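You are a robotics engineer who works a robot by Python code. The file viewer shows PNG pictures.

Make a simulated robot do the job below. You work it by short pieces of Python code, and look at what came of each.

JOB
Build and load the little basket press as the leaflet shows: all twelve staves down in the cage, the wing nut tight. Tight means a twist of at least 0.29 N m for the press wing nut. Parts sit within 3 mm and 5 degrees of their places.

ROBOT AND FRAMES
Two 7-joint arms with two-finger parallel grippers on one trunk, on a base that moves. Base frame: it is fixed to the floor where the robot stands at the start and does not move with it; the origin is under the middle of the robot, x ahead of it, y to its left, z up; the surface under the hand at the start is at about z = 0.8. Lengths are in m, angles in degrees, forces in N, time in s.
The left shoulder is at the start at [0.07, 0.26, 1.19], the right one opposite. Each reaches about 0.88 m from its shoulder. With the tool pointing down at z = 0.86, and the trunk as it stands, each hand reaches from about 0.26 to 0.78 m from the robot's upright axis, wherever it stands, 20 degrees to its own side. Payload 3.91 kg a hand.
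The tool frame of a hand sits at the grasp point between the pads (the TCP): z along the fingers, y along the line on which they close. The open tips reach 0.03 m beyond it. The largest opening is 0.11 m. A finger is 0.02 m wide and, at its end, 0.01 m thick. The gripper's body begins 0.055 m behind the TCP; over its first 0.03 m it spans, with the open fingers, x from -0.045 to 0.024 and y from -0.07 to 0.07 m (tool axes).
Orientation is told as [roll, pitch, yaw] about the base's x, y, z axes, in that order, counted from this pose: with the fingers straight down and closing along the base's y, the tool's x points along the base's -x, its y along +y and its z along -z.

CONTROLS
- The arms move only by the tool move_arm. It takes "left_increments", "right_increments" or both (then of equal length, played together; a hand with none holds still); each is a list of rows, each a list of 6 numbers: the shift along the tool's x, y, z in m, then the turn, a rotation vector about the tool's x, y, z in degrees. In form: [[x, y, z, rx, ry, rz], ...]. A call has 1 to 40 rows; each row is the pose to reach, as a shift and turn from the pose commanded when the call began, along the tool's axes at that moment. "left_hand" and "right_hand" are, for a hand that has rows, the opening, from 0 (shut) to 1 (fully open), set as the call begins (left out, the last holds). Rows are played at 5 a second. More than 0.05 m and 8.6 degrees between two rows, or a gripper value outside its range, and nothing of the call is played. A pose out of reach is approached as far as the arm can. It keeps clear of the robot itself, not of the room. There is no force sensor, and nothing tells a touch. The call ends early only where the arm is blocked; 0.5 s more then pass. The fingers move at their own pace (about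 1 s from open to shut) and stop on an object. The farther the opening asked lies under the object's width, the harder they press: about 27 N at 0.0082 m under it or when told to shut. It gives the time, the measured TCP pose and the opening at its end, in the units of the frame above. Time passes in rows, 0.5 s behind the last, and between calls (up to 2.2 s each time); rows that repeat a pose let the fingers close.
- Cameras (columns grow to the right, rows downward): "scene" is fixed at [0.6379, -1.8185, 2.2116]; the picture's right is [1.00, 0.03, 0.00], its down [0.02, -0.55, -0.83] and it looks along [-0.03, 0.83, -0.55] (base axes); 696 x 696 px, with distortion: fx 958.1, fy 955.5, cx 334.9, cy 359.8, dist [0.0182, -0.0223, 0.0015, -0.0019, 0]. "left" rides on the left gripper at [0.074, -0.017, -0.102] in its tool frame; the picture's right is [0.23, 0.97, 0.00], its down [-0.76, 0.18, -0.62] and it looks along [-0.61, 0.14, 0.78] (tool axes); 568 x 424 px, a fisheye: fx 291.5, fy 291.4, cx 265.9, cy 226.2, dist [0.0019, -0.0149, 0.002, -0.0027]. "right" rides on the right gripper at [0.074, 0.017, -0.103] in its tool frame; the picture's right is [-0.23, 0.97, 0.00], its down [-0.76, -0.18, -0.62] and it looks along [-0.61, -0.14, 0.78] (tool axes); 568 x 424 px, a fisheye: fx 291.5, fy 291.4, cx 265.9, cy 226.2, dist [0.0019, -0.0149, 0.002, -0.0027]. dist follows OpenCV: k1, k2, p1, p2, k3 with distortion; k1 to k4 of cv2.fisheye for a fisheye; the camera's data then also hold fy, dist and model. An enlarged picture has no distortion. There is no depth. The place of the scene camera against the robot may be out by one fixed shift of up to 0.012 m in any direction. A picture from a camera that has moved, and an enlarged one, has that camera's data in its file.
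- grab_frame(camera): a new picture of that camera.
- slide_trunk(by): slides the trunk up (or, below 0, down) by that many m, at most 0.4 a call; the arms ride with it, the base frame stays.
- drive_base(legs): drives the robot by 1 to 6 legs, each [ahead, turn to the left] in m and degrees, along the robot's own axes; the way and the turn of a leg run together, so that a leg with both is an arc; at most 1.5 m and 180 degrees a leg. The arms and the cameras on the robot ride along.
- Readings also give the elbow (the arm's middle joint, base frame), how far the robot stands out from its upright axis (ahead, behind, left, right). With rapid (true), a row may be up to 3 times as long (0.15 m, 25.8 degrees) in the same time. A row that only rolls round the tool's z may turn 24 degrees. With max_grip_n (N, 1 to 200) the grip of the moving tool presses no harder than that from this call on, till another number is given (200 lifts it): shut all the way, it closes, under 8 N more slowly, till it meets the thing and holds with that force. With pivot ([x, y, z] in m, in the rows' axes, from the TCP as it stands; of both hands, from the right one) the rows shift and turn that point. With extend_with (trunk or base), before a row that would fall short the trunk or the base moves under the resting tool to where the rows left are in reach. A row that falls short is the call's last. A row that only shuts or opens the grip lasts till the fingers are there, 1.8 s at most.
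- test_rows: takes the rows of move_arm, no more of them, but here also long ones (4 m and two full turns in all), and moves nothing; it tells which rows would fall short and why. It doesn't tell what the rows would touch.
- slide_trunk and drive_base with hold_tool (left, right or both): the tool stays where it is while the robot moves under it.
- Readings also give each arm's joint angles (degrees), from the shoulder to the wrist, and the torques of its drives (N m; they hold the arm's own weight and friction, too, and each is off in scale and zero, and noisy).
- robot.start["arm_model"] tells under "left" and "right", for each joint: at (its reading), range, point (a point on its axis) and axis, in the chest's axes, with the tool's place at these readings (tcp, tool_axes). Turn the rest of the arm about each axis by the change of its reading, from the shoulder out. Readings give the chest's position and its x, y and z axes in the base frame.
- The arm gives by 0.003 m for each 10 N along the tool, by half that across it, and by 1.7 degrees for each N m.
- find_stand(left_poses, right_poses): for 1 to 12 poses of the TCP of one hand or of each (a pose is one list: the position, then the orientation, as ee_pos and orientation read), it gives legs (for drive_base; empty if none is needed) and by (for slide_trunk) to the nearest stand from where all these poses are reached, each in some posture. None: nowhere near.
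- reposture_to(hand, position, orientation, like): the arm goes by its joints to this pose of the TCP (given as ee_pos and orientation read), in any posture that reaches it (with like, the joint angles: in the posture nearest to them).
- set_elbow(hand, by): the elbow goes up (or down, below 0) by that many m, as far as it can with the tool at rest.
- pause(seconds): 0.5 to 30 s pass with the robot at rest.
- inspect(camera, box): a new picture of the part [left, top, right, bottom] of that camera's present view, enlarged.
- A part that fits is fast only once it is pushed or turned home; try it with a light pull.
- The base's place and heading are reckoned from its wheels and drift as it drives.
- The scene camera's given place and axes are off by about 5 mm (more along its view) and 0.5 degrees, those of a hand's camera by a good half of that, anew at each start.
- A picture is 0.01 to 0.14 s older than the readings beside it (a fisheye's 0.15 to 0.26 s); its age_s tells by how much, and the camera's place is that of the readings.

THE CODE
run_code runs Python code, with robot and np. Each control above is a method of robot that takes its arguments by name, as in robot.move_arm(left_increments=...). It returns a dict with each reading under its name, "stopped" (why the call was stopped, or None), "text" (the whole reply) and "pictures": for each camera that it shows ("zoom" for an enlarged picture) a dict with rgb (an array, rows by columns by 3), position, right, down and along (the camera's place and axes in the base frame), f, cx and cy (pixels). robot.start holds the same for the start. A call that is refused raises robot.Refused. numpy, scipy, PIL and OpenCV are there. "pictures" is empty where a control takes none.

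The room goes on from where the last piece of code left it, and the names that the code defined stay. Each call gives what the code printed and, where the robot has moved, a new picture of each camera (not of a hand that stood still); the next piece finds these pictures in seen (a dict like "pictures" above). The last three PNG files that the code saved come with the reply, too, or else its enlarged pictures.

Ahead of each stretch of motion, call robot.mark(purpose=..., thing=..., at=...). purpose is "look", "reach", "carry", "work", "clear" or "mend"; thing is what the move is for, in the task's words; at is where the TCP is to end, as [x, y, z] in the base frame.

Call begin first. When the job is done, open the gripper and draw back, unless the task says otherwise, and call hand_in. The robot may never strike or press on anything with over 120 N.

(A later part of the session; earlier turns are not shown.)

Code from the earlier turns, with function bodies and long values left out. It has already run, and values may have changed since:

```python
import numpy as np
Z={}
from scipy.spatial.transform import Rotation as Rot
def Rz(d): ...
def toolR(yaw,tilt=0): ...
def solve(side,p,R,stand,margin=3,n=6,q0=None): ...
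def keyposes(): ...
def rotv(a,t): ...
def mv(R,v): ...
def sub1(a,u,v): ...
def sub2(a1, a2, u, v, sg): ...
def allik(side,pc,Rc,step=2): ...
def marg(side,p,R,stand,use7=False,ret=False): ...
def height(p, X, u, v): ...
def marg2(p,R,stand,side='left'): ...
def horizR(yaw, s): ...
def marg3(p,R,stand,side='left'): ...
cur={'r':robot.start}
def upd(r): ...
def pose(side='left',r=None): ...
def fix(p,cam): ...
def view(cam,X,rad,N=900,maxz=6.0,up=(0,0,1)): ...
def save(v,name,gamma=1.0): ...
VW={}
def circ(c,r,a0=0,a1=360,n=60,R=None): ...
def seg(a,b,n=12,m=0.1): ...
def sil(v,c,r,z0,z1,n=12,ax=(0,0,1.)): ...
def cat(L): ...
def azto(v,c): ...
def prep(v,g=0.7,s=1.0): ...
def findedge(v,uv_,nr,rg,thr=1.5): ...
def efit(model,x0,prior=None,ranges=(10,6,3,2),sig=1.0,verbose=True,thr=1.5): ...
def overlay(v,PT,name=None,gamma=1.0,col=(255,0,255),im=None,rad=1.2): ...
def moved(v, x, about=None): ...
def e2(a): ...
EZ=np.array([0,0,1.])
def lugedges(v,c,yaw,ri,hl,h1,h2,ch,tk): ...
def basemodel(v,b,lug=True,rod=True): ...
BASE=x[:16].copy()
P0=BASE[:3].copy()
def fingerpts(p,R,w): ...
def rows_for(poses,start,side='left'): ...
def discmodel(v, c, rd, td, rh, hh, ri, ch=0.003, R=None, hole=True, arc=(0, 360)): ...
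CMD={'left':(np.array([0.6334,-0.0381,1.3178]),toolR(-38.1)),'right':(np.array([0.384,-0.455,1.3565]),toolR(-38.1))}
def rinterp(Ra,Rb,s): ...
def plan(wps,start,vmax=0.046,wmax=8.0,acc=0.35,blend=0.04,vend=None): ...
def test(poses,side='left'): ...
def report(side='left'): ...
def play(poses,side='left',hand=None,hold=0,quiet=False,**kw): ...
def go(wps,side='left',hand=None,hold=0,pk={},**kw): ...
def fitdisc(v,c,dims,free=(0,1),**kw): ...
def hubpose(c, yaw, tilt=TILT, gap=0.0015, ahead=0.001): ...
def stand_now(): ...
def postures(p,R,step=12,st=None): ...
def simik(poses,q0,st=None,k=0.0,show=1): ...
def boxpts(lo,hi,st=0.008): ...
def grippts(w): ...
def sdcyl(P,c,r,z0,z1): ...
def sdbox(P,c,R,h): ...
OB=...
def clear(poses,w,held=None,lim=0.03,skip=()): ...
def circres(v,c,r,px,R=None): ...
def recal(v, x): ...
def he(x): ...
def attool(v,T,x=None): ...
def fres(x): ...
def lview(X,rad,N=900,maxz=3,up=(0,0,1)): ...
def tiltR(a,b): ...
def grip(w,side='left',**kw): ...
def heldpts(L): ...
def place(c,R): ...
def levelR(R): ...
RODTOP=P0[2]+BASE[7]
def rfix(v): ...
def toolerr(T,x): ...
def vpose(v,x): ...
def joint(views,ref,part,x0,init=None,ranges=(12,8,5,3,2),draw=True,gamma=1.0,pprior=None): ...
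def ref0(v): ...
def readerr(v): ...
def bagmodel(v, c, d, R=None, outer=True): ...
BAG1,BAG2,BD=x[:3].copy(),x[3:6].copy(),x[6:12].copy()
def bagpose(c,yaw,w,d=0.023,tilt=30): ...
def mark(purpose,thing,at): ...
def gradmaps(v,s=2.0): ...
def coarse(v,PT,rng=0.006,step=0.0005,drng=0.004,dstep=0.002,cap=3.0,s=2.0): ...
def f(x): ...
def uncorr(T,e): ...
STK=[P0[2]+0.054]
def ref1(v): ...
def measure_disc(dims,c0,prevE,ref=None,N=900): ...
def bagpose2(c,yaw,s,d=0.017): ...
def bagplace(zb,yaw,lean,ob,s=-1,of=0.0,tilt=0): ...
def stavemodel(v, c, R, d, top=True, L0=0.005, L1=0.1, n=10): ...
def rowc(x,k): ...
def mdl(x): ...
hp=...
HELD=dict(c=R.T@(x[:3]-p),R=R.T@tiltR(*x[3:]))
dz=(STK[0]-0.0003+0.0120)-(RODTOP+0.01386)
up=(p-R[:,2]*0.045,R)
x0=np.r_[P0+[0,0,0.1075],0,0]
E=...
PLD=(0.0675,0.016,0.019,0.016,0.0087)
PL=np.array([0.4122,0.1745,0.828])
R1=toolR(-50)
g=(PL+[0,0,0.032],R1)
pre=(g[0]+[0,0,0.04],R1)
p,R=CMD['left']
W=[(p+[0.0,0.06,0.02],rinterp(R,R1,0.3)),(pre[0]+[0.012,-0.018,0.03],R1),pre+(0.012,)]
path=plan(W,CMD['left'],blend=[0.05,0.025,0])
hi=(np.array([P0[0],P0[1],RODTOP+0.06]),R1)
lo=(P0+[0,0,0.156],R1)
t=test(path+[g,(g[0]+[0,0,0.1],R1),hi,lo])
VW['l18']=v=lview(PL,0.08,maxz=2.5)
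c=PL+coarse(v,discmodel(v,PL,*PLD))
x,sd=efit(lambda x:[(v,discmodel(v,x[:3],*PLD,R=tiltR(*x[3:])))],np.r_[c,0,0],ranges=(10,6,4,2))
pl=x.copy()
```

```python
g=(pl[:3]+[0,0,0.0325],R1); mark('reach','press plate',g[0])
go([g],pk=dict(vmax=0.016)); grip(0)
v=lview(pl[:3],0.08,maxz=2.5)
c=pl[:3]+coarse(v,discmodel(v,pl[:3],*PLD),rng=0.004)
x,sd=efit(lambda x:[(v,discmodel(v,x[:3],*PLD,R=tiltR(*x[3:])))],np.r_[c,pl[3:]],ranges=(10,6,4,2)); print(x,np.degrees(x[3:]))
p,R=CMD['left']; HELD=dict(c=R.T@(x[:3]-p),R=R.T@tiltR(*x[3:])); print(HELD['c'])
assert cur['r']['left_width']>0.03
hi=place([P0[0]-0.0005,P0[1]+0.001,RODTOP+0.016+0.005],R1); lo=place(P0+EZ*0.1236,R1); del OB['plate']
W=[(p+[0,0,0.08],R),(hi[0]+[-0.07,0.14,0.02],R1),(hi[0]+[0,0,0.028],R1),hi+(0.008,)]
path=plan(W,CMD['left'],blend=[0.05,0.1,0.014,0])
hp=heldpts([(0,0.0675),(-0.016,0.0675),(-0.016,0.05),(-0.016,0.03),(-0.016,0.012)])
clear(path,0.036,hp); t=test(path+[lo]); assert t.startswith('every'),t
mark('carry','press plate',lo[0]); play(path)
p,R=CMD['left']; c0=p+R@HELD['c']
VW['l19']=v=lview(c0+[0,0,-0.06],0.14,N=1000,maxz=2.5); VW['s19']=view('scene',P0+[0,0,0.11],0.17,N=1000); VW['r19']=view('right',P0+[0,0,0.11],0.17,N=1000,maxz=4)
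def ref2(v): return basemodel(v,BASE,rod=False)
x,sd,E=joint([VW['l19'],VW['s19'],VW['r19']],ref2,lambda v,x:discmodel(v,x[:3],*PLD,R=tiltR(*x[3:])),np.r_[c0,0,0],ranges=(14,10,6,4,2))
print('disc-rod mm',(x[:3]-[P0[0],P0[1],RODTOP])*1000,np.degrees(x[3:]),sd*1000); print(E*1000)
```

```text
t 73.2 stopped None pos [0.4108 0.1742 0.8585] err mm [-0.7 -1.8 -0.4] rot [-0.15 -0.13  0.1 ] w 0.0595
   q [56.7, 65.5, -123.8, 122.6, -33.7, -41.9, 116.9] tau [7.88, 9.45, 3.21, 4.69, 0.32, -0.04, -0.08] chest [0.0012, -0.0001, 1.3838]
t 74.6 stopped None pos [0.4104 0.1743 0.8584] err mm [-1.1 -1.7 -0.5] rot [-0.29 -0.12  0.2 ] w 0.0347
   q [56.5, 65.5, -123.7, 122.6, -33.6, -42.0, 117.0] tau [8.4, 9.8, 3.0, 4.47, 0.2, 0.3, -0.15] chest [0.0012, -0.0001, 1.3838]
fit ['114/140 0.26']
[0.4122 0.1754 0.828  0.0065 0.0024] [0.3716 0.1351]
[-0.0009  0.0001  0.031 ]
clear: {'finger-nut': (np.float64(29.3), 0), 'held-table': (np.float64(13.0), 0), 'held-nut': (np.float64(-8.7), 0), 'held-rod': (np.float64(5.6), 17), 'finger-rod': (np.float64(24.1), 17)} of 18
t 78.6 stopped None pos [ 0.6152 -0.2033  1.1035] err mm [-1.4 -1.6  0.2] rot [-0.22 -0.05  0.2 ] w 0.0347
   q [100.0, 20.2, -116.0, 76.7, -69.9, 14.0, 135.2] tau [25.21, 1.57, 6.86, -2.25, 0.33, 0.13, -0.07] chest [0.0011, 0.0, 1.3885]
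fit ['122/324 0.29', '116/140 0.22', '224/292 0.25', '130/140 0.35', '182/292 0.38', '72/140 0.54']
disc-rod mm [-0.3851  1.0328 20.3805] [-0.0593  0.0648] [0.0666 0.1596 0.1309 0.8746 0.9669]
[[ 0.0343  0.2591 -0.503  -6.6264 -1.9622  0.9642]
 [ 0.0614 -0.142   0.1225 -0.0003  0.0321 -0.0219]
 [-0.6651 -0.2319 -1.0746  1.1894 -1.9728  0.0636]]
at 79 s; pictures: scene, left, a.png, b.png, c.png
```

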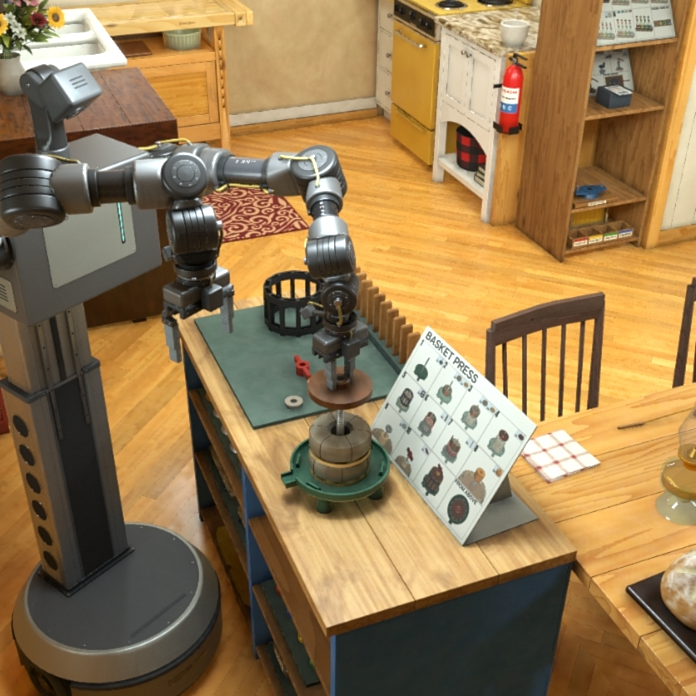

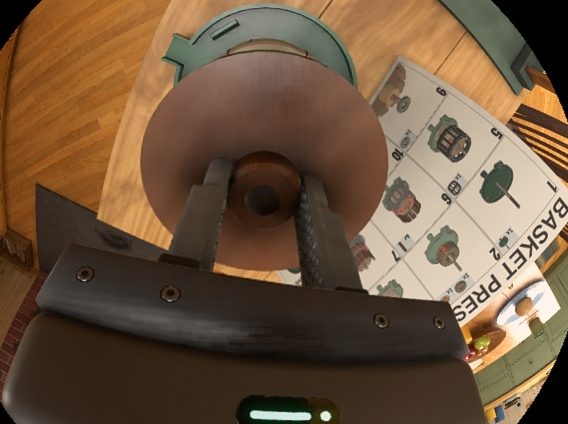

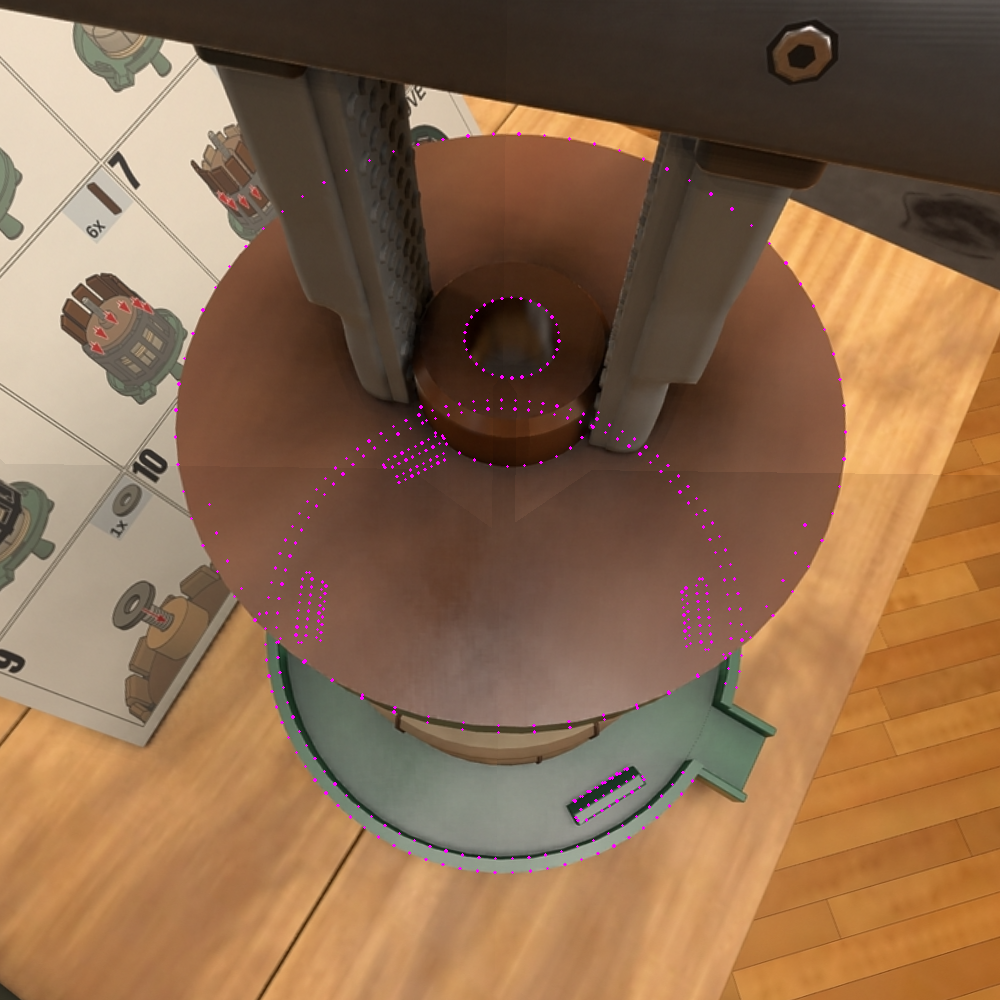

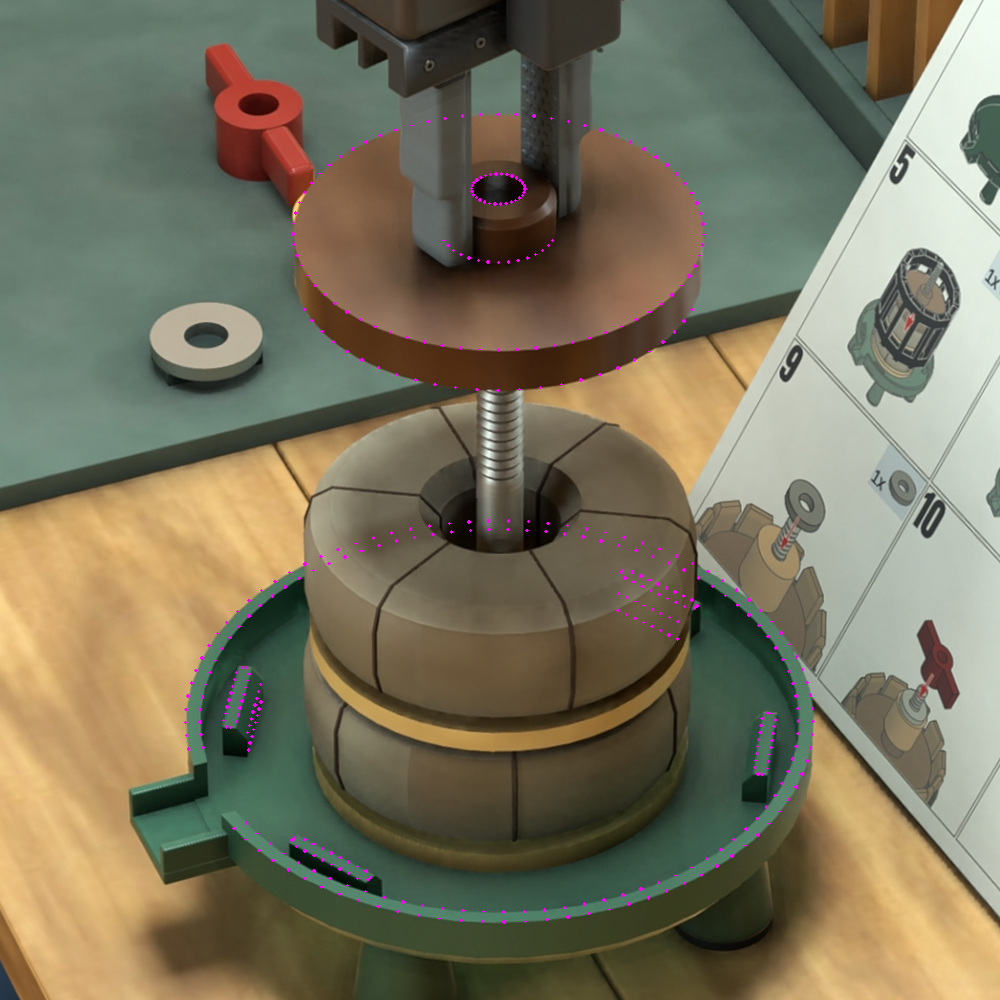

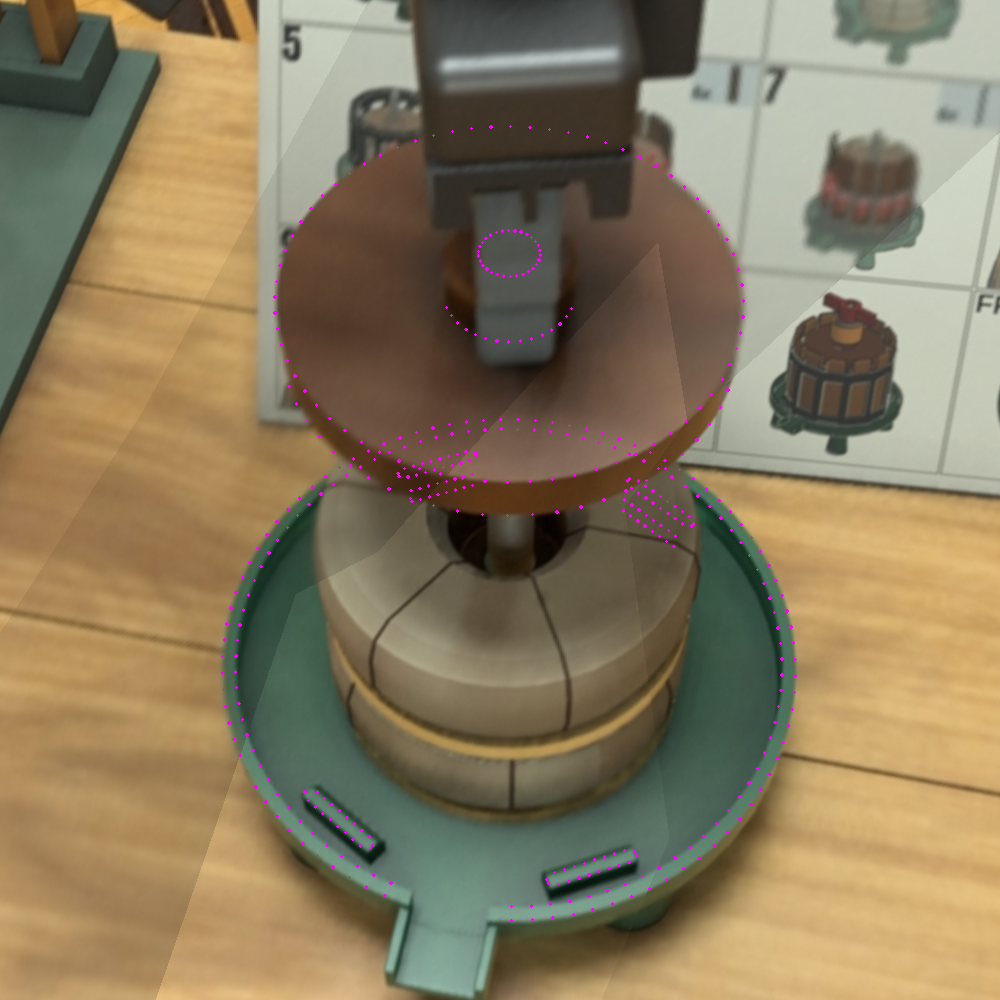

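```python
p,R=CMD['left']; d=np.array([0.0004,-0.0008,0]); dz=(P0[2]+0.1236-0.0003)-x[2]
go([(p+d+[0,0,-0.003],R,0.008),(p+d+[0,0,-0.02],R,0.008),(p+d+[0,0,dz+0.012],R,0.02),(p+d+[0,0,dz],R,0.006)],pk=dict(blend=0.002))
v=lview(P0+[0,0,0.09],0.13,N=900,maxz=2.5); s=view('scene',P0+[0,0,0.08],0.15,N=900)
x,sd,E=joint([v,s],ref2,lambda v,x:discmodel(v,x[:3],*PLD,R=tiltR(*x[3:])),np.r_[P0+[0,0,0.1236],0,0])
print((x[:3]-P0)*1000,np.degrees(x[3:]),E*1000)
VW['s_cage2']=view('scene',[0.477,0.479,0.87],0.12,N=1000); save(VW['s_cage2'],'c.png',0.5)
```

```text
t 80.7 stopped None pos [ 0.6146 -0.2051  1.0047] err mm [-2.4 -2.6 -0.4] rot [-0.15 -0.13  0.2 ] w 0.0347
   q [90.5, 17.4, -120.6, 69.7, -61.1, 10.3, 133.3] tau [25.96, 2.19, 6.75, -1.38, 0.48, 0.12, 0.01] chest [0.0008, 0.0003, 1.3886]
fit ['136/324 0.38', '110/140 0.31', '226/292 0.21', '95/140 0.49']
[ -0.0301  -2.0914 125.1096] [ 0.4707 -0.3305] [[-0.082  -2.3739  1.3972  3.8873 -4.7894  0.4474]
 [ 0.03   -0.1054  0.0443 -0.0065 -0.0033 -0.008 ]]
at 81 s; pictures: scene, left, a.png, b.png, c.png
```

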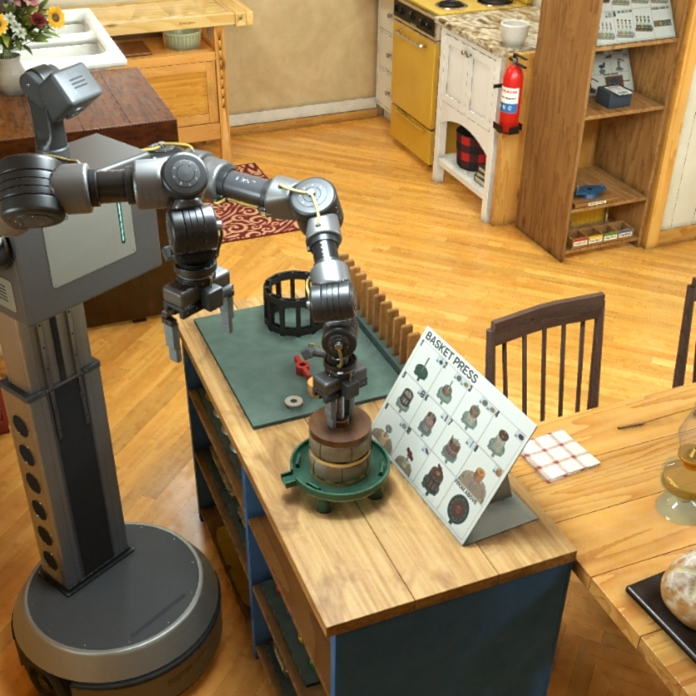

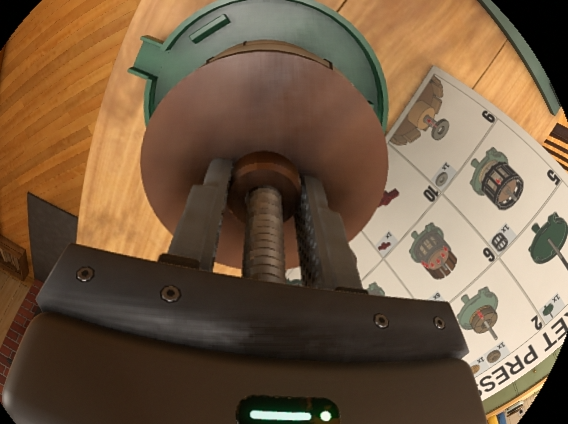

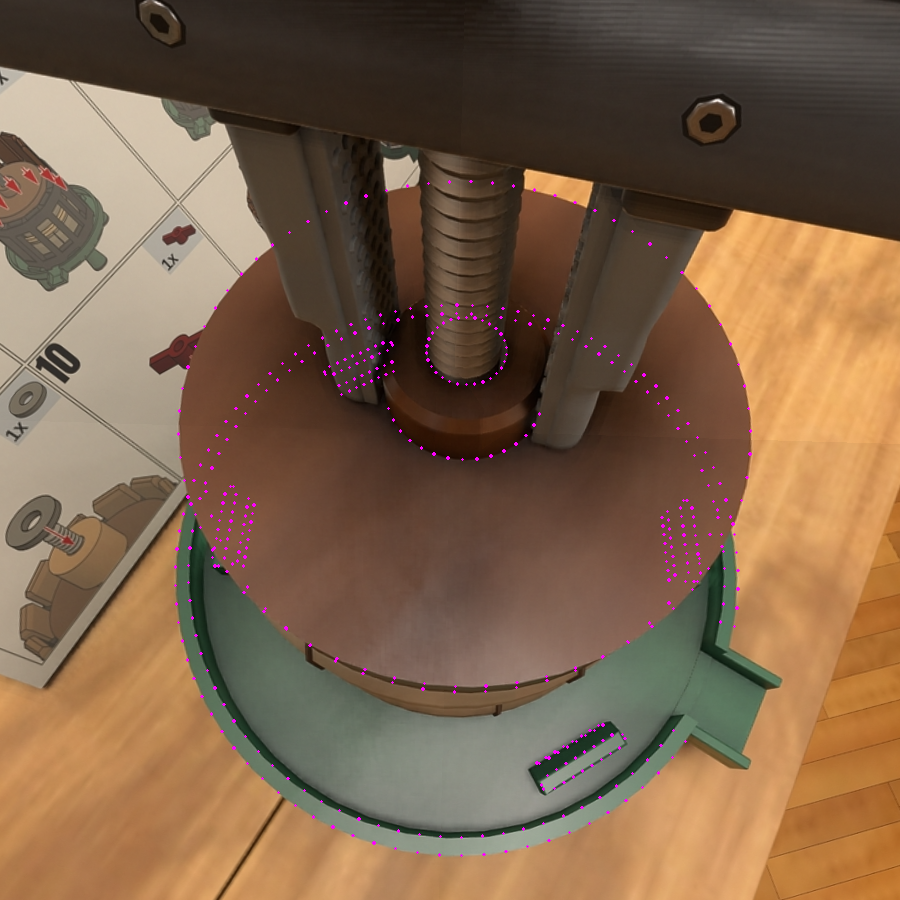

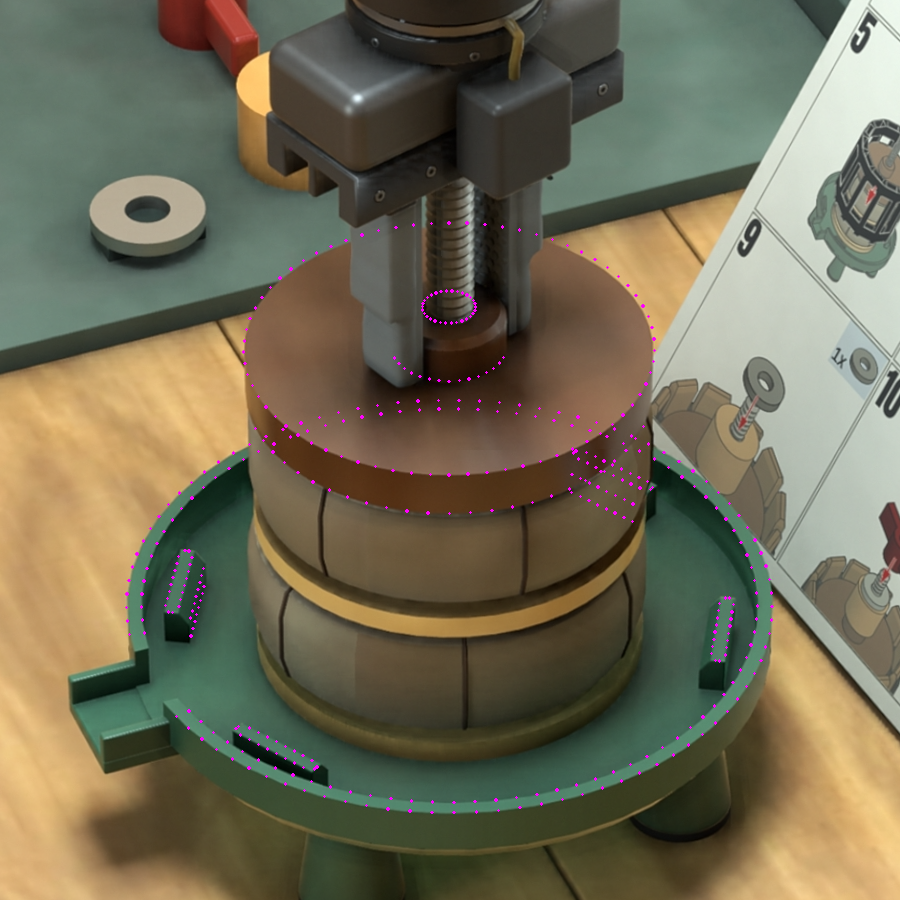

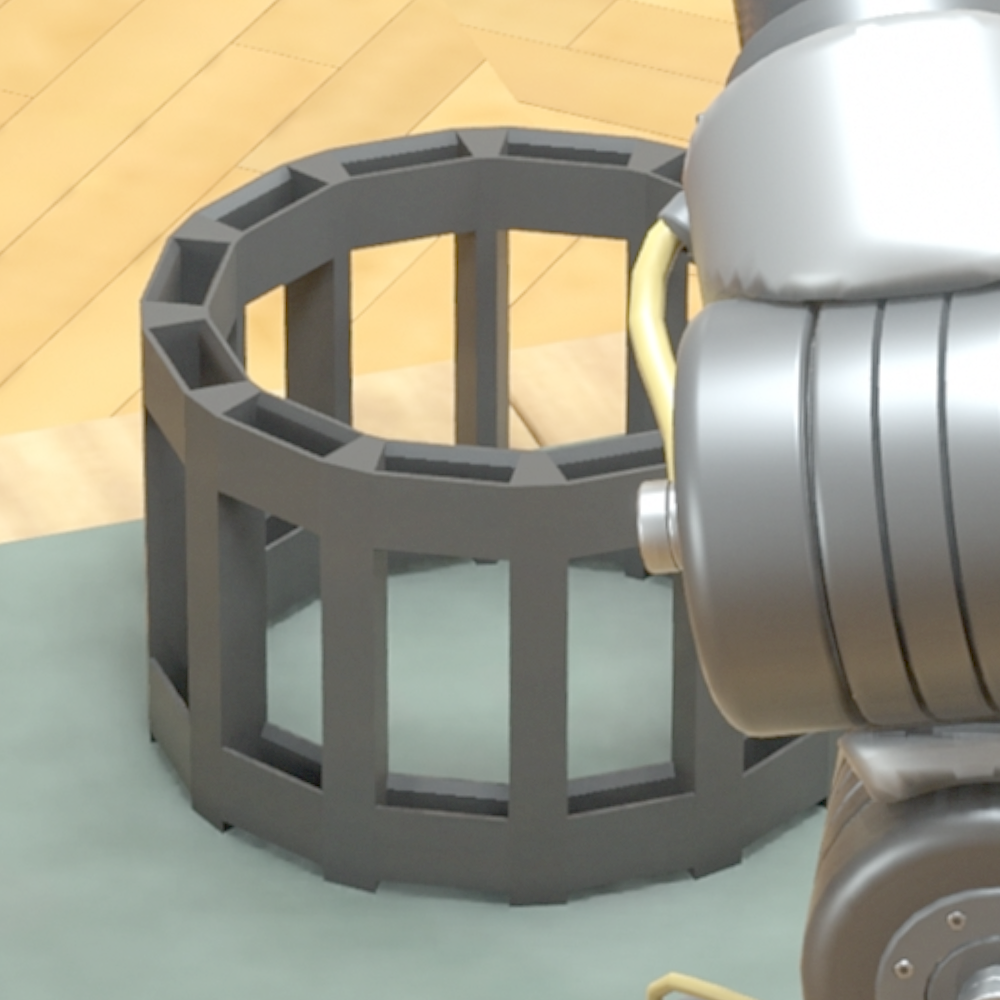

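```python
def cagemodel(v,c,R,d,ks=range(12),windows=True,n=5,posts=True):
    # c: centre of the top; R: cage axes (x toward a pocket); d=(inner, pocket in, pocket out, outer apothem, pocket half width, hoop height, window bottom depth)
    ai,p1,p2,ao,hw,ht,hb=d[:7]; cam=R.T@(v['position']-np.array(c)); L=[]
    for k in ks:
        e=e2(30*k); t=e2(30*k+90); W=lambda r,s,z=0:np.array(c)+R@(e*r+t*s-EZ*z)
        if cam[2]>0.01:
            for r in (ai,p1,p2,ao): L.append(seg(W(r,-hw),W(r,hw),n))
            for s in (hw,-hw): L.append(seg(W(p1,s),W(p2,s),3,0.25))
        if windows:
            dirc=cam[:2]-e[:2]*ao; cs=(dirc@e[:2])/np.linalg.norm(dirc)
            if cs>0.35:
                L+=[seg(W(ao,-hw,ht),W(ao,hw,ht),n),seg(W(ao,-hw,hb),W(ao,hw,hb),n)]
                if cam[2]<=0.01: L.append(seg(W(ao,-hw),W(ao,hw),n))
                if posts:
                    for s in (hw,-hw): L.append(seg(W(ao,s,ht),W(ao,s,hb),n+3))
            elif cs<-0.5 and cam[2]>0.01: L.append(seg(W(ai,-hw,ht),W(ai,hw,ht),n))
    return cat(L)
vs=VW['s_cage']; vl=dict(Z['l_cage']); vl['cam']='zoom'
CD=np.array([0.071,0.0735,0.0845,0.0865,0.016,0.02,0.094]); c=np.array([0.4775,0.479,0.925]); cy=22.0
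c=c+coarse(vs,cagemodel(vs,c,Rz(cy),CD),drng=0,s=1.5)
dl=-coarse(vl,cagemodel(vl,c,Rz(cy),CD,windows=False),s=1.5); print(c,dl)
FIX={}
def mdl(x):
    o=[]
    for v_,wn in ((vs,True),(moved(vl,x[11:17]),False)):
        vv=dict(v_); pos=v_['position']; o.append((v_,cagemodel(dict(position=(vs if wn else vl)['position']),x[:3],Rz(np.degrees(x[3])),x[4:11],windows=wn)))
    return o
x,sd=efit(mdl,np.r_[c,np.radians(cy),CD,dl,0,0,0],prior=lambda x:np.r_[x[11:14]/0.002,x[14:]/0.003,(x[2]-0.925)/0.002],ranges=(6,4,3,2),thr=0.6); print(x[:11],np.degrees(x[3]),sd[:11]*1000,x[11:]*1000)
for (v_,PT),nm in zip(mdl(x),'ab'): overlay(v_,PT,nm+'.png',0.5,rad=0.8)
```

```text
[0.481  0.4792 0.925 ] [0.0037 0.0024 0.0037]
fit ['353/436 0.41', '287/312 0.34']
[0.4794 0.476  0.9265 0.4108 0.0704 0.0714 0.0861 0.0862 0.016  0.0202 0.0912] 23.536326055942403 [0.1271 1.7243 0.9635 0.52   0.0934 0.094  0.0937 0.0799 0.0349 0.0817 0.1243] [ 1.5562  1.6763  1.3872 -5.3298 -3.4672 -0.1391]
at 81 s; pictures: a.png, b.png
```

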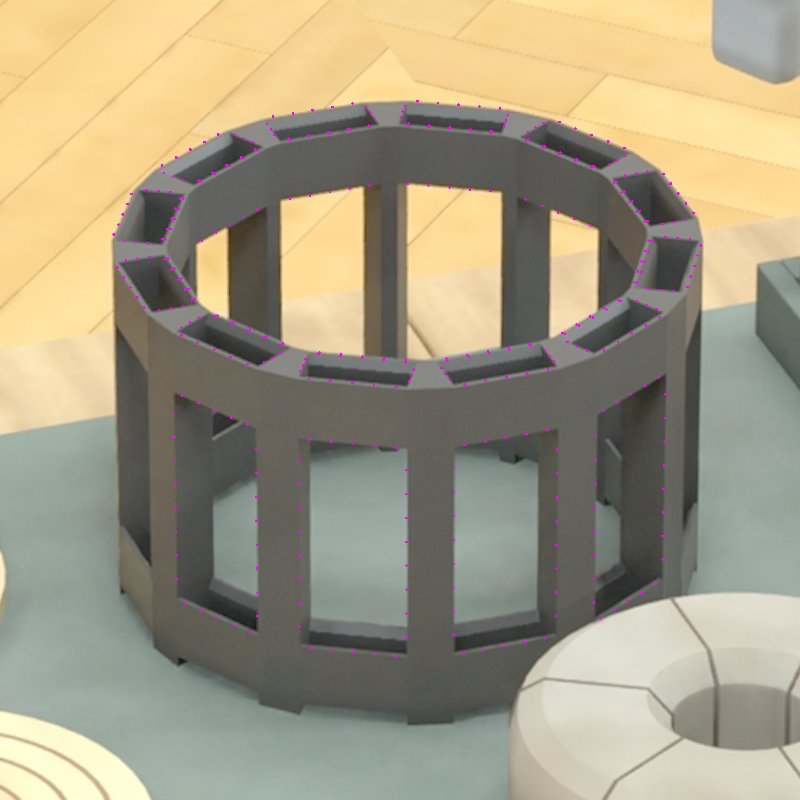

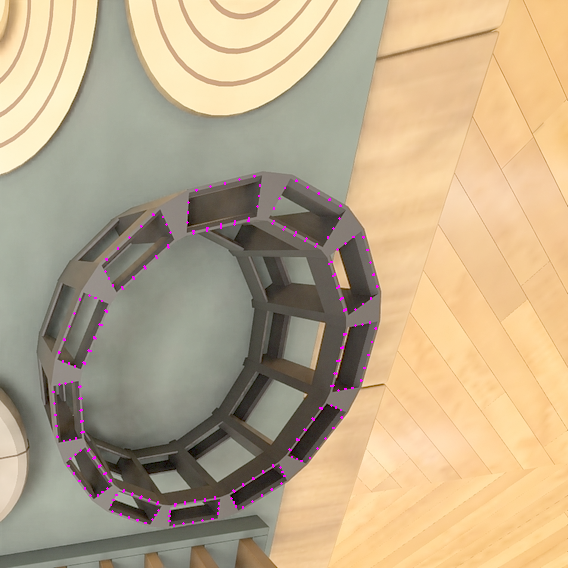

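```python
CG=np.array([0.4794,0.477,0.926]); CYAW=23.5; STK[0]=P0[2]+0.1236
def hooppose(c,yaw,s,rt=0.0697):
    R=horizR(yaw,s); return np.array(c)-EZ*0.010-e2(yaw)*(rt+0.03),R
for s in (1,-1):
    for yw in (23.5,-6.5):
        print('pick',s,yw); postures(*hooppose(CG,yw,s),step=24)
    for yw in (-36.9,-66.9):
        print('hi',s,yw); postures(*hooppose(P0+EZ*0.335,yw,s),step=24)
        print('lo',s,yw); postures(*hooppose(P0+EZ*0.114,yw,s),step=24)
print(horizR(0,1))
```

```text
pick 1 23.5
     [ -4 -18 120  90 -60  17 -95] elbow [0.13 0.12 1.02]
     [-16 -22  96  93 -36  25 -85] elbow [0.06 0.13 1.04]
     [-28 -22  73  95 -12  28 -74] elbow [0.02 0.17 1.07]
     [-39 -16  51  95  12  28 -63] elbow [-0.01  0.23  1.09]
     [-46  -8  31  93  36  25 -52] elbow [-0.01  0.29  1.11]
     [-50   4  11  90  60  17 -42] elbow [0.02 0.36 1.12]
     [-49  18 -12  85  84   4 -33] elbow [0.09 0.41 1.13]
pick 1 -6.5
     [-38   1  82  65 -60  46 -93] elbow [0.06 0.33 1.09]
     [-44   0  67  71 -36  52 -77] elbow [0.03 0.34 1.11]
     [-49   2  53  74 -12  55 -62] elbow [0.02 0.36 1.13]
     [-53   5  40  74  12  55 -47] elbow [0.03 0.38 1.14]
     [-55  10  26  71  36  52 -31] elbow [0.04 0.4  1.15]
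     [-54  17  11  65  60  46 -15] elbow [0.07 0.42 1.15]
     [-51  25 -11  54  84  32   1] elbow [0.11 0.43 1.15]
hi 1 -36.9
     [  -6  -21    9  134  -12  -37 -103] elbow [0.13 0.06 1.03]
     [  -6   -5   -9  134   12  -37 -104] elbow [0.18 0.14 1.01]
     [  -1   10  -27  134   36  -36 -104] elbow [0.26 0.19 1.01]
     [   8   22  -47  134   60  -36 -105] elbow [0.35 0.21 1.04]
     [  24   30  -71  134   84  -36 -106] elbow [0.43 0.2  1.08]
lo 1 -36.9
     [ -12  -14   10   97  -12    5 -103] elbow [0.12 0.12 1.02]
     [-12   1 -11  97  12   5 -91] elbow [0.18 0.19 1.01]
     [ -6  14 -33  96  36   1 -79] elbow [0.25 0.23 1.02]
     [  6  25 -61  93  60  -7 -67] elbow [0.34 0.23 1.04]
     [ 25  28 -96  88  84 -22 -57] elbow [0.42 0.19 1.07]
hi 1 -66.9
     [  4  10  26 125 -60 -18 -49] elbow [0.31 0.19 1.02]
     [ -1  25   9 126 -36 -17 -47] elbow [0.34 0.28 1.05]
     [ -1  42  -9 126 -12 -16 -45] elbow [0.39 0.34 1.1 ]
     [  9  57 -35 126  12 -16 -42] elbow [0.45 0.37 1.18]
     [ 38  66 -81 126  36 -17 -39] elbow [0.51 0.35 1.25]
     [  75   62 -132  125   60  -18  -37] elbow [0.56 0.3  1.32]
lo 1 -66.9
     [  0   1  31  85 -60   3 -94] elbow [0.25 0.16 1.01]
     [ -6  13   9  89 -36  12 -82] elbow [0.27 0.24 1.02]
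     [ -6  26 -12  90 -12  16 -69] elbow [0.31 0.29 1.04]
     [  0  37 -36  90  12  16 -56] elbow [0.37 0.31 1.08]
     [ 14  45 -66  89  36  12 -43] elbow [0.43 0.31 1.11]
     [  34   46 -103   85   60    3  -31] elbow [0.49 0.27 1.15]
     [  51   37 -142   79   84  -14  -19] elbow [0.53 0.19 1.17]
pick -1 23.5
     [ -4 -18 120  90 -60  17  85] elbow [0.13 0.12 1.02]
     [-16 -22  96  93 -36  25  95] elbow [0.06 0.13 1.04]
     [-28 -22  73  95 -12  28 106] elbow [0.02 0.17 1.07]
     [-39 -16  51  95  12  28 117] elbow [-0.01  0.23  1.09]
     [-46  -8  31  93  36  25 128] elbow [-0.01  0.29  1.11]
     [-50   4  11  90  60  17 138] elbow [0.02 0.36 1.12]
     [-49  18 -12  85  84   4 147] elbow [0.09 0.41 1.13]
pick -1 -6.5
     [-38   1  82  65 -60  46  87] elbow [0.06 0.33 1.09]
     [-44   0  67  71 -36  52 103] elbow [0.03 0.34 1.11]
     [-49   2  53  74 -12  55 118] elbow [0.02 0.36 1.13]
     [-53   5  40  74  12  55 134] elbow [0.03 0.38 1.14]
     [-55  10  26  71  36  52 149] elbow [0.04 0.4  1.15]
     [-54  17  11  65  60  46 165] elbow [0.07 0.42 1.15]
hi -1 -36.9
     [ -6 -21   9 134 -12 -37  77] elbow [0.13 0.06 1.03]
     [ -6  -5  -9 134  12 -37  76] elbow [0.18 0.14 1.01]
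     [ -2  10 -27 134  36 -36  76] elbow [0.26 0.19 1.01]
     [  8  22 -47 134  60 -36  75] elbow [0.35 0.21 1.04]
     [ 24  30 -72 134  84 -36  74] elbow [0.43 0.2  1.08]
lo -1 -36.9
     [-12 -14  10  97 -12   5  78] elbow [0.13 0.12 1.02]
     [-12   1 -11  97  12   5  89] elbow [0.18 0.19 1.01]
     [ -6  14 -33  96  36   1 101] elbow [0.25 0.23 1.02]
     [  6  25 -61  93  60  -7 113] elbow [0.34 0.23 1.04]
     [ 25  28 -96  88  84 -22 123] elbow [0.42 0.19 1.07]
hi -1 -66.9
     [  4  10  26 125 -60 -18 131] elbow [0.31 0.19 1.02]
     [ -1  25   9 126 -36 -17 133] elbow [0.34 0.28 1.05]
     [ -1  42  -9 126 -12 -16 135] elbow [0.39 0.34 1.1 ]
     [  9  57 -35 126  12 -16 138] elbow [0.45 0.37 1.18]
     [ 38  66 -81 126  36 -17 141] elbow [0.51 0.35 1.25]
     [  75   62 -132  125   60  -18  143] elbow [0.56 0.3  1.32]
lo -1 -66.9
     [  0   1  31  85 -60   3  86] elbow [0.25 0.16 1.01]
     [ -6  14   9  88 -36  12  98] elbow [0.27 0.24 1.02]
     [ -6  26 -12  90 -12  16 111] elbow [0.31 0.29 1.04]
     [  0  37 -36  90  12  16 124] elbow [0.37 0.31 1.08]
     [ 14  45 -66  88  36  12 137] elbow [0.43 0.31 1.11]
     [  34   46 -103   85   60    3  149] elbow [0.49 0.27 1.15]
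     [  51   37 -142   79   84  -14  161] elbow [0.53 0.19 1.17]
[[-0.  0.  1.]
 [ 1.  0.  0.]
 [-0.  1. -0.]]
at 81 s; pictures: none, as the robot has not moved
```

```python
OB['cage']=lambda P:sdcyl(P,CG,0.089,0.8,0.926)
p,R=CMD['left']
def cageroute(s,y1,y2):
    g=hooppose(CG,y1,s); pre=(g[0]-e2(y1)*0.04,g[1])
    W=[(p+[0,0,0.095],R,0.03),(np.array([0.50,0.0,1.04]),rinterp(R,g[1],0.3)),(np.array([0.36,0.25,0.96]),rinterp(R,g[1],0.7)),(pre[0]-e2(y1)*0.02+[0,-0.02,0],g[1]),pre+(0.012,)]
    path=plan(W,(p,R),blend=[0.02,0.1,0.1,0.02,0])
    hi=hooppose(P0+EZ*0.335,y2,s); lo=hooppose(P0+EZ*0.114,y2,s)
    back=[g,(g[0]+[0,0,0.07],g[1]),(np.array([0.47,0.18,1.05]),rinterp(g[1],hi[1],0.6)),(hi[0]+[-0.03,0.1,0],hi[1]),hi,lo,(lo[0]-e2(y2)*0.04,lo[1])]
    return path,back
for s in (-1,1):
    for y1,y2 in ((-6.5,-66.9),(-6.5,-36.9),(23.5,-66.9)):
        path,back=cageroute(s,y1,y2); print(s,y1,y2,len(path),np.degrees(Rot.from_matrix(R.T@path[-1][1]).magnitude())); clear(path,0.04,skip=('tray',))
        print('   ',test(path[::-2][::-1]+back))
```

```text
-1 -6.5 -66.9 26 147.58389593203265
clear: {'finger-rod': (np.float64(12.0), 0), 'finger-stack': (np.float64(12.9), 0), 'body-rod': (np.float64(20.3), 0), 'finger-cage': (np.float64(20.7), 25)} of 26
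    every row is in reach
-1 -6.5 -36.9 26 147.58389593203265
clear: {'finger-rod': (np.float64(12.0), 0), 'finger-stack': (np.float64(12.9), 0), 'body-rod': (np.float64(20.3), 0), 'finger-cage': (np.float64(20.7), 25)} of 26
    left hand would fall short: row 17 (row 17: joint 4 at its end (1 is at the shoulder); short by 0.076 m and 4.0 degrees; another posture of the arm reaches the last pose; with extend_with the robot looks for a place from which the rows are in reach)
-1 23.5 -66.9 29 168.35296950980091
clear: {'finger-rod': (np.float64(12.0), 0), 'finger-stack': (np.float64(12.9), 0), 'body-rod': (np.float64(20.3), 0), 'finger-cage': (np.float64(20.7), 28)} of 29
    left hand would fall short: row 5, 6, 7, 8, 9, 10 (row 5: joint 5, 7 at its end (1 is at the shoulder); short by 0.047 m and 10.0 degrees; another posture of the arm reaches the last pose; with extend_with the robot looks for a place from which the rows are in reach)
1 -6.5 -66.9 24 98.9645139663375
clear: {'finger-rod': (np.float64(12.0), 0), 'finger-stack': (np.float64(13.1), 0), 'body-rod': (np.float64(20.5), 0), 'finger-cage': (np.float64(20.7), 23)} of 24
    left hand would fall short: row 5, 6, 7, 8, 9, 10, 11, 12, 13, 14, 15, 16, 17, 18, 19 (row 5: joint 5, 7 at its end (1 is at the shoulder); short by 0.08 m and 11.0 degrees; another posture of the arm reaches the last pose; with extend_with the robot looks for a place from which the rows are in reach)
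1 -6.5 -36.9 24 98.9645139663375
clear: {'finger-rod': (np.float64(12.0), 0), 'finger-stack': (np.float64(13.1), 0), 'body-rod': (np.float64(20.5), 0), 'finger-cage': (np.float64(20.7), 23)} of 24
    left hand would fall short: row 5, 6, 7, 8, 9, 10, 11, 12, 13, 14, 15, 16, 17, 18, 19 (row 5: joint 5, 7 at its end (1 is at the shoulder); short by 0.08 m and 11.0 degrees; another posture of the arm reaches the last pose; with extend_with the robot looks for a place from which the rows are in reach)
1 23.5 -66.9 23 91.17981106984071
clear: {'finger-rod': (np.float64(12.0), 0), 'finger-stack': (np.float64(13.0), 0), 'body-rod': (np.float64(20.4), 0), 'finger-cage': (np.float64(20.7), 22)} of 23
    left hand would fall short: row 5, 6, 7, 8, 9, 10, 11, 12, 13, 14, 15, 16, 17, 18, 19 (row 5: joint 5, 7 at its end (1 is at the shoulder); short by 0.04 m and 5.0 degrees; another posture of the arm reaches the last pose; with extend_with the robot looks for a place from which the rows are in reach)
at 81 s; pictures: scene
```

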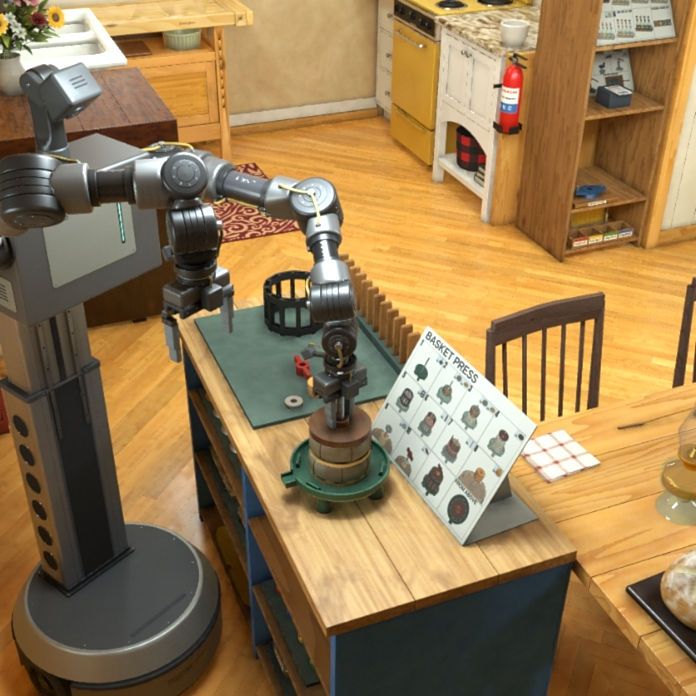

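```python
path,back=cageroute(-1,-6.5,-66.9); t=test(path+back); assert t.startswith('every'),t
mark('clear','press plate',CMD['left'][0]); grip(0.43,quiet=True)
mark('reach','cage',back[0][0]); play(path)
VW['l20']=v=lview(CG-EZ*0.04-e2(-6.5)*0.06,0.085,N=1000,maxz=3)
overlay(v,cagemodel(v,CG,Rz(CYAW),[0.070,0.0725,0.0843,0.0865,0.016,0.0202,0.0912]),'a.png',0.5)
s=view('scene',P0+[0,0,0.08],0.15,N=900); r_=view('right',P0+[0,0,0.08],0.15,N=900,maxz=4)
def ref3(v): return cat([basemodel(v,BASE,rod=False),circ([P0[0],P0[1],RODTOP],0.006,n=30)])
x,sd,E=joint([s,r_],ref3,lambda v,x:discmodel(v,x[:3],*PLD,R=tiltR(*x[3:])),np.r_[P0+[0,0,0.1236],0,0],draw=False)
print((x[:3]-P0)*1000,np.degrees(x[3:]),E*1000)
```

```text
t 88.3 stopped None pos [0.3385 0.4895 0.9155] err mm [-2.1 -3.3 -0.5] rot [-0.08  0.21  0.1 ] w 0.0468
   q [-55.7, 10.4, 18.1, 65.4, 52.8, 54.7, 160.5] tau [-14.88, 7.0, 3.97, 2.09, 1.87, 0.32, -0.05] chest [0.0008, 0.0005, 1.3888]
fit ['245/322 0.19', '129/140 0.39', '205/322 0.40', '124/140 0.63']
[ -0.0823  -0.9406 123.3639] [-0.1911 -0.0422] [[ 0.0411 -0.1121  0.0527 -0.0104  0.0046 -0.0134]
 [ 0.292   0.9715  0.6069 -0.6668 -0.0656  0.1329]]
at 88 s; pictures: scene, left, a.png
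```

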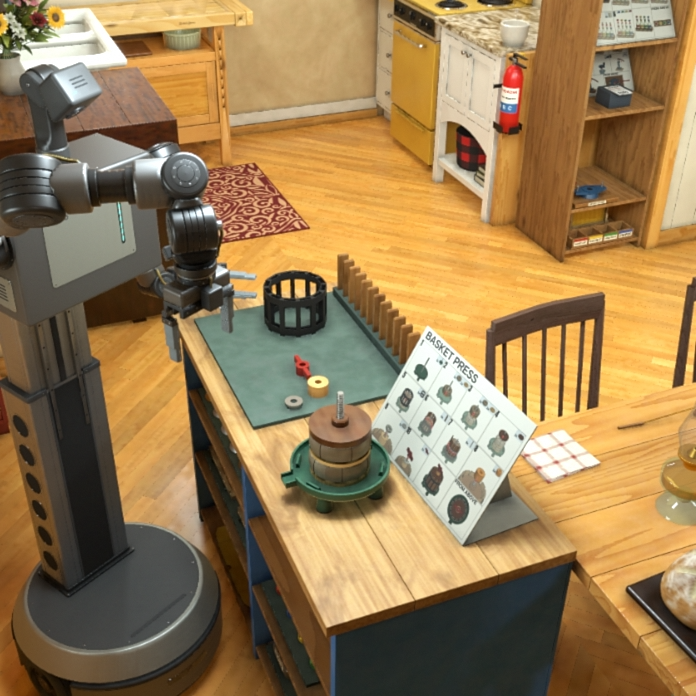

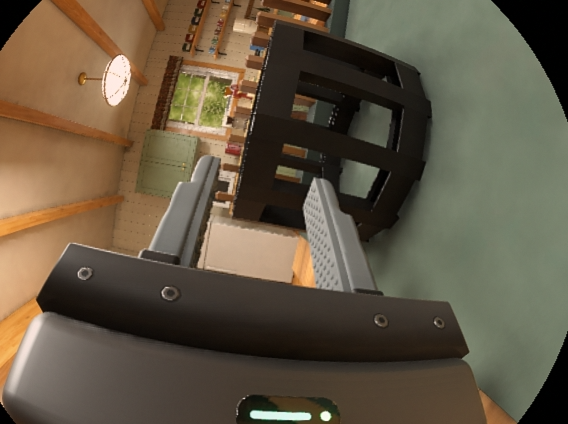

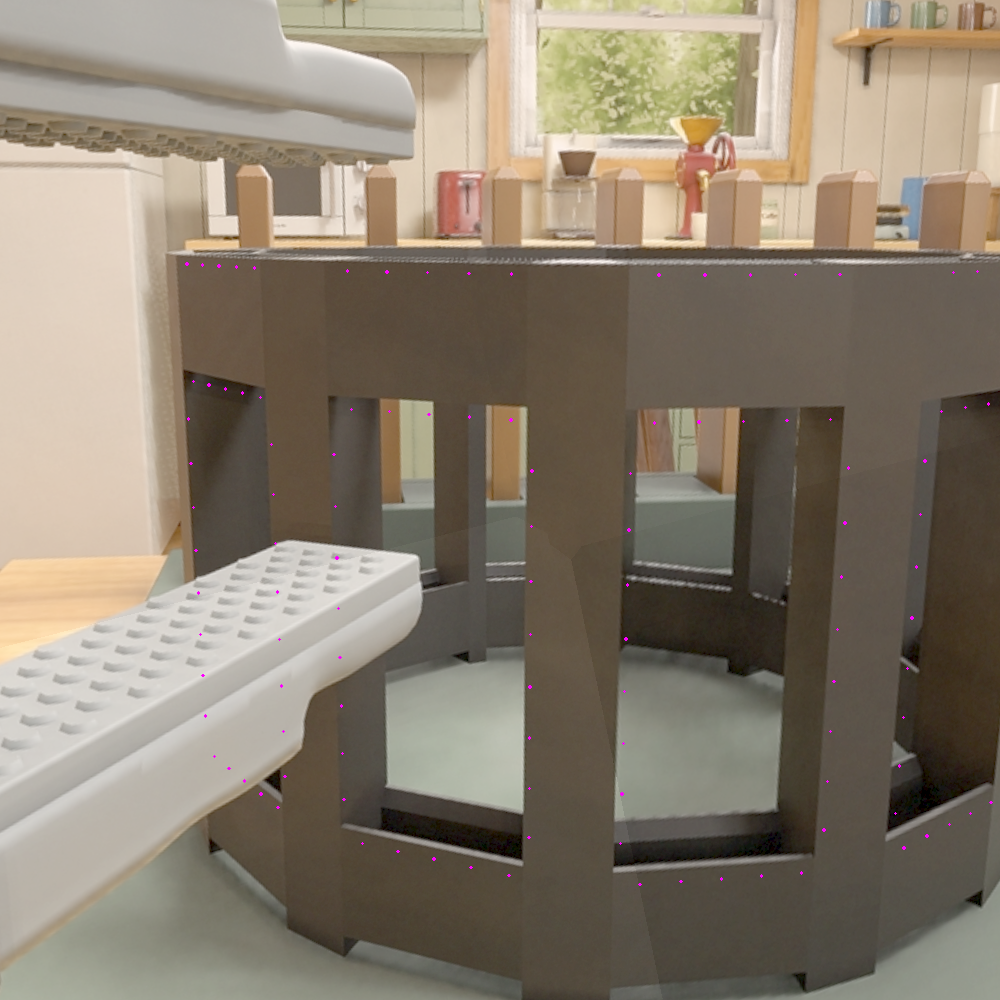

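```python
CD=np.array([0.070,0.0725,0.0843,0.0865,0.016,0.0202,0.0912])
def cageside(v,c,R,d,H=0.114):
    ai,p1,p2,ao,hw,ht,hb=d[:7]; cam=R.T@(v['position']-np.array(c)); L=[]
    for k in range(12):
        e=e2(30*k); t=e2(30*k+90); W=lambda r,s,z=0:np.array(c)+R@(e*r+t*s-EZ*z)
        dirc=cam[:2]-e[:2]*ao; cs=(dirc@e[:2])/np.linalg.norm(dirc)
        if cs>0.3:
            L+=[seg(W(ao,-hw,ht),W(ao,hw,ht),8),seg(W(ao,-hw,hb),W(ao,hw,hb),8),seg(W(ao,-hw),W(ao,hw),8)]
            for s in (hw,-hw):
                L.append(seg(W(ao,s,ht),W(ao,s,hb),10))
                if (cam@t-s)*s<0 and cs>0.6: L.append(seg(W(ai,s,ht),W(ai,s,hb-0.008),10))
    return cat(L)
v=attool(VW['l20'],VW['l20']['cmd']); v0=dict(position=v['position'])
c=CG+coarse(v,cageside(v,CG,Rz(CYAW),CD),rng=0.004,drng=0.004,dstep=0.001,s=1.5)
def cR(x): return tiltR(x[1],x[2])@Rz(np.degrees(x[0]))
class Frozen:
    pass
def cs_fixed(vpos,c0,R0_):
    # freeze the visibility choice at the starting pose
    cam=R0_.T@(vpos-c0)
    return lambda c,R,d,f=cageside,**k: f(dict(position=np.array(c)+R@cam),c,R,d,**k)
F=cs_fixed(v['position'],c,Rz(CYAW))
def dd(x): d=CD.copy(); d[[0,4,5,6]]=x[6:10]; return d
x,sd=efit(lambda x:[(v,F(x[:3],cR(x[3:6]),dd(x)))],np.r_[c,np.radians(CYAW),0,0,CD[[0,4,5,6]]],prior=lambda x:np.r_[(x[6:10]-CD[[0,4,5,6]])/[0.001,0.0002,0.0002,0.0002]],ranges=(10,6,4,2),thr=0.4)
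print(x,np.degrees(x[3:6]),sd*1000); overlay(v,F(x[:3],cR(x[3:6]),dd(x)),'a.png',0.5); cg=x.copy()
print('read',readerr(VW['l20'])*1000,'cam',(v['raw']['position']-v['position'])*1000)
```

```text
fit ['163/196 0.46']
[ 0.4802  0.4783  0.9281  0.4123  0.0005 -0.007   0.0701  0.016   0.02    0.0904] [23.6206  0.0271 -0.4039] [0.163  0.0846 0.169  1.105  0.589  2.0767 0.1313 0.0287 0.0518 0.0893]
read [-2.098  -3.3145 -0.5    -1.3422  3.6646  1.7423] cam [-1.8291 -0.44   -0.7731]
at 88 s; pictures: a.png
```

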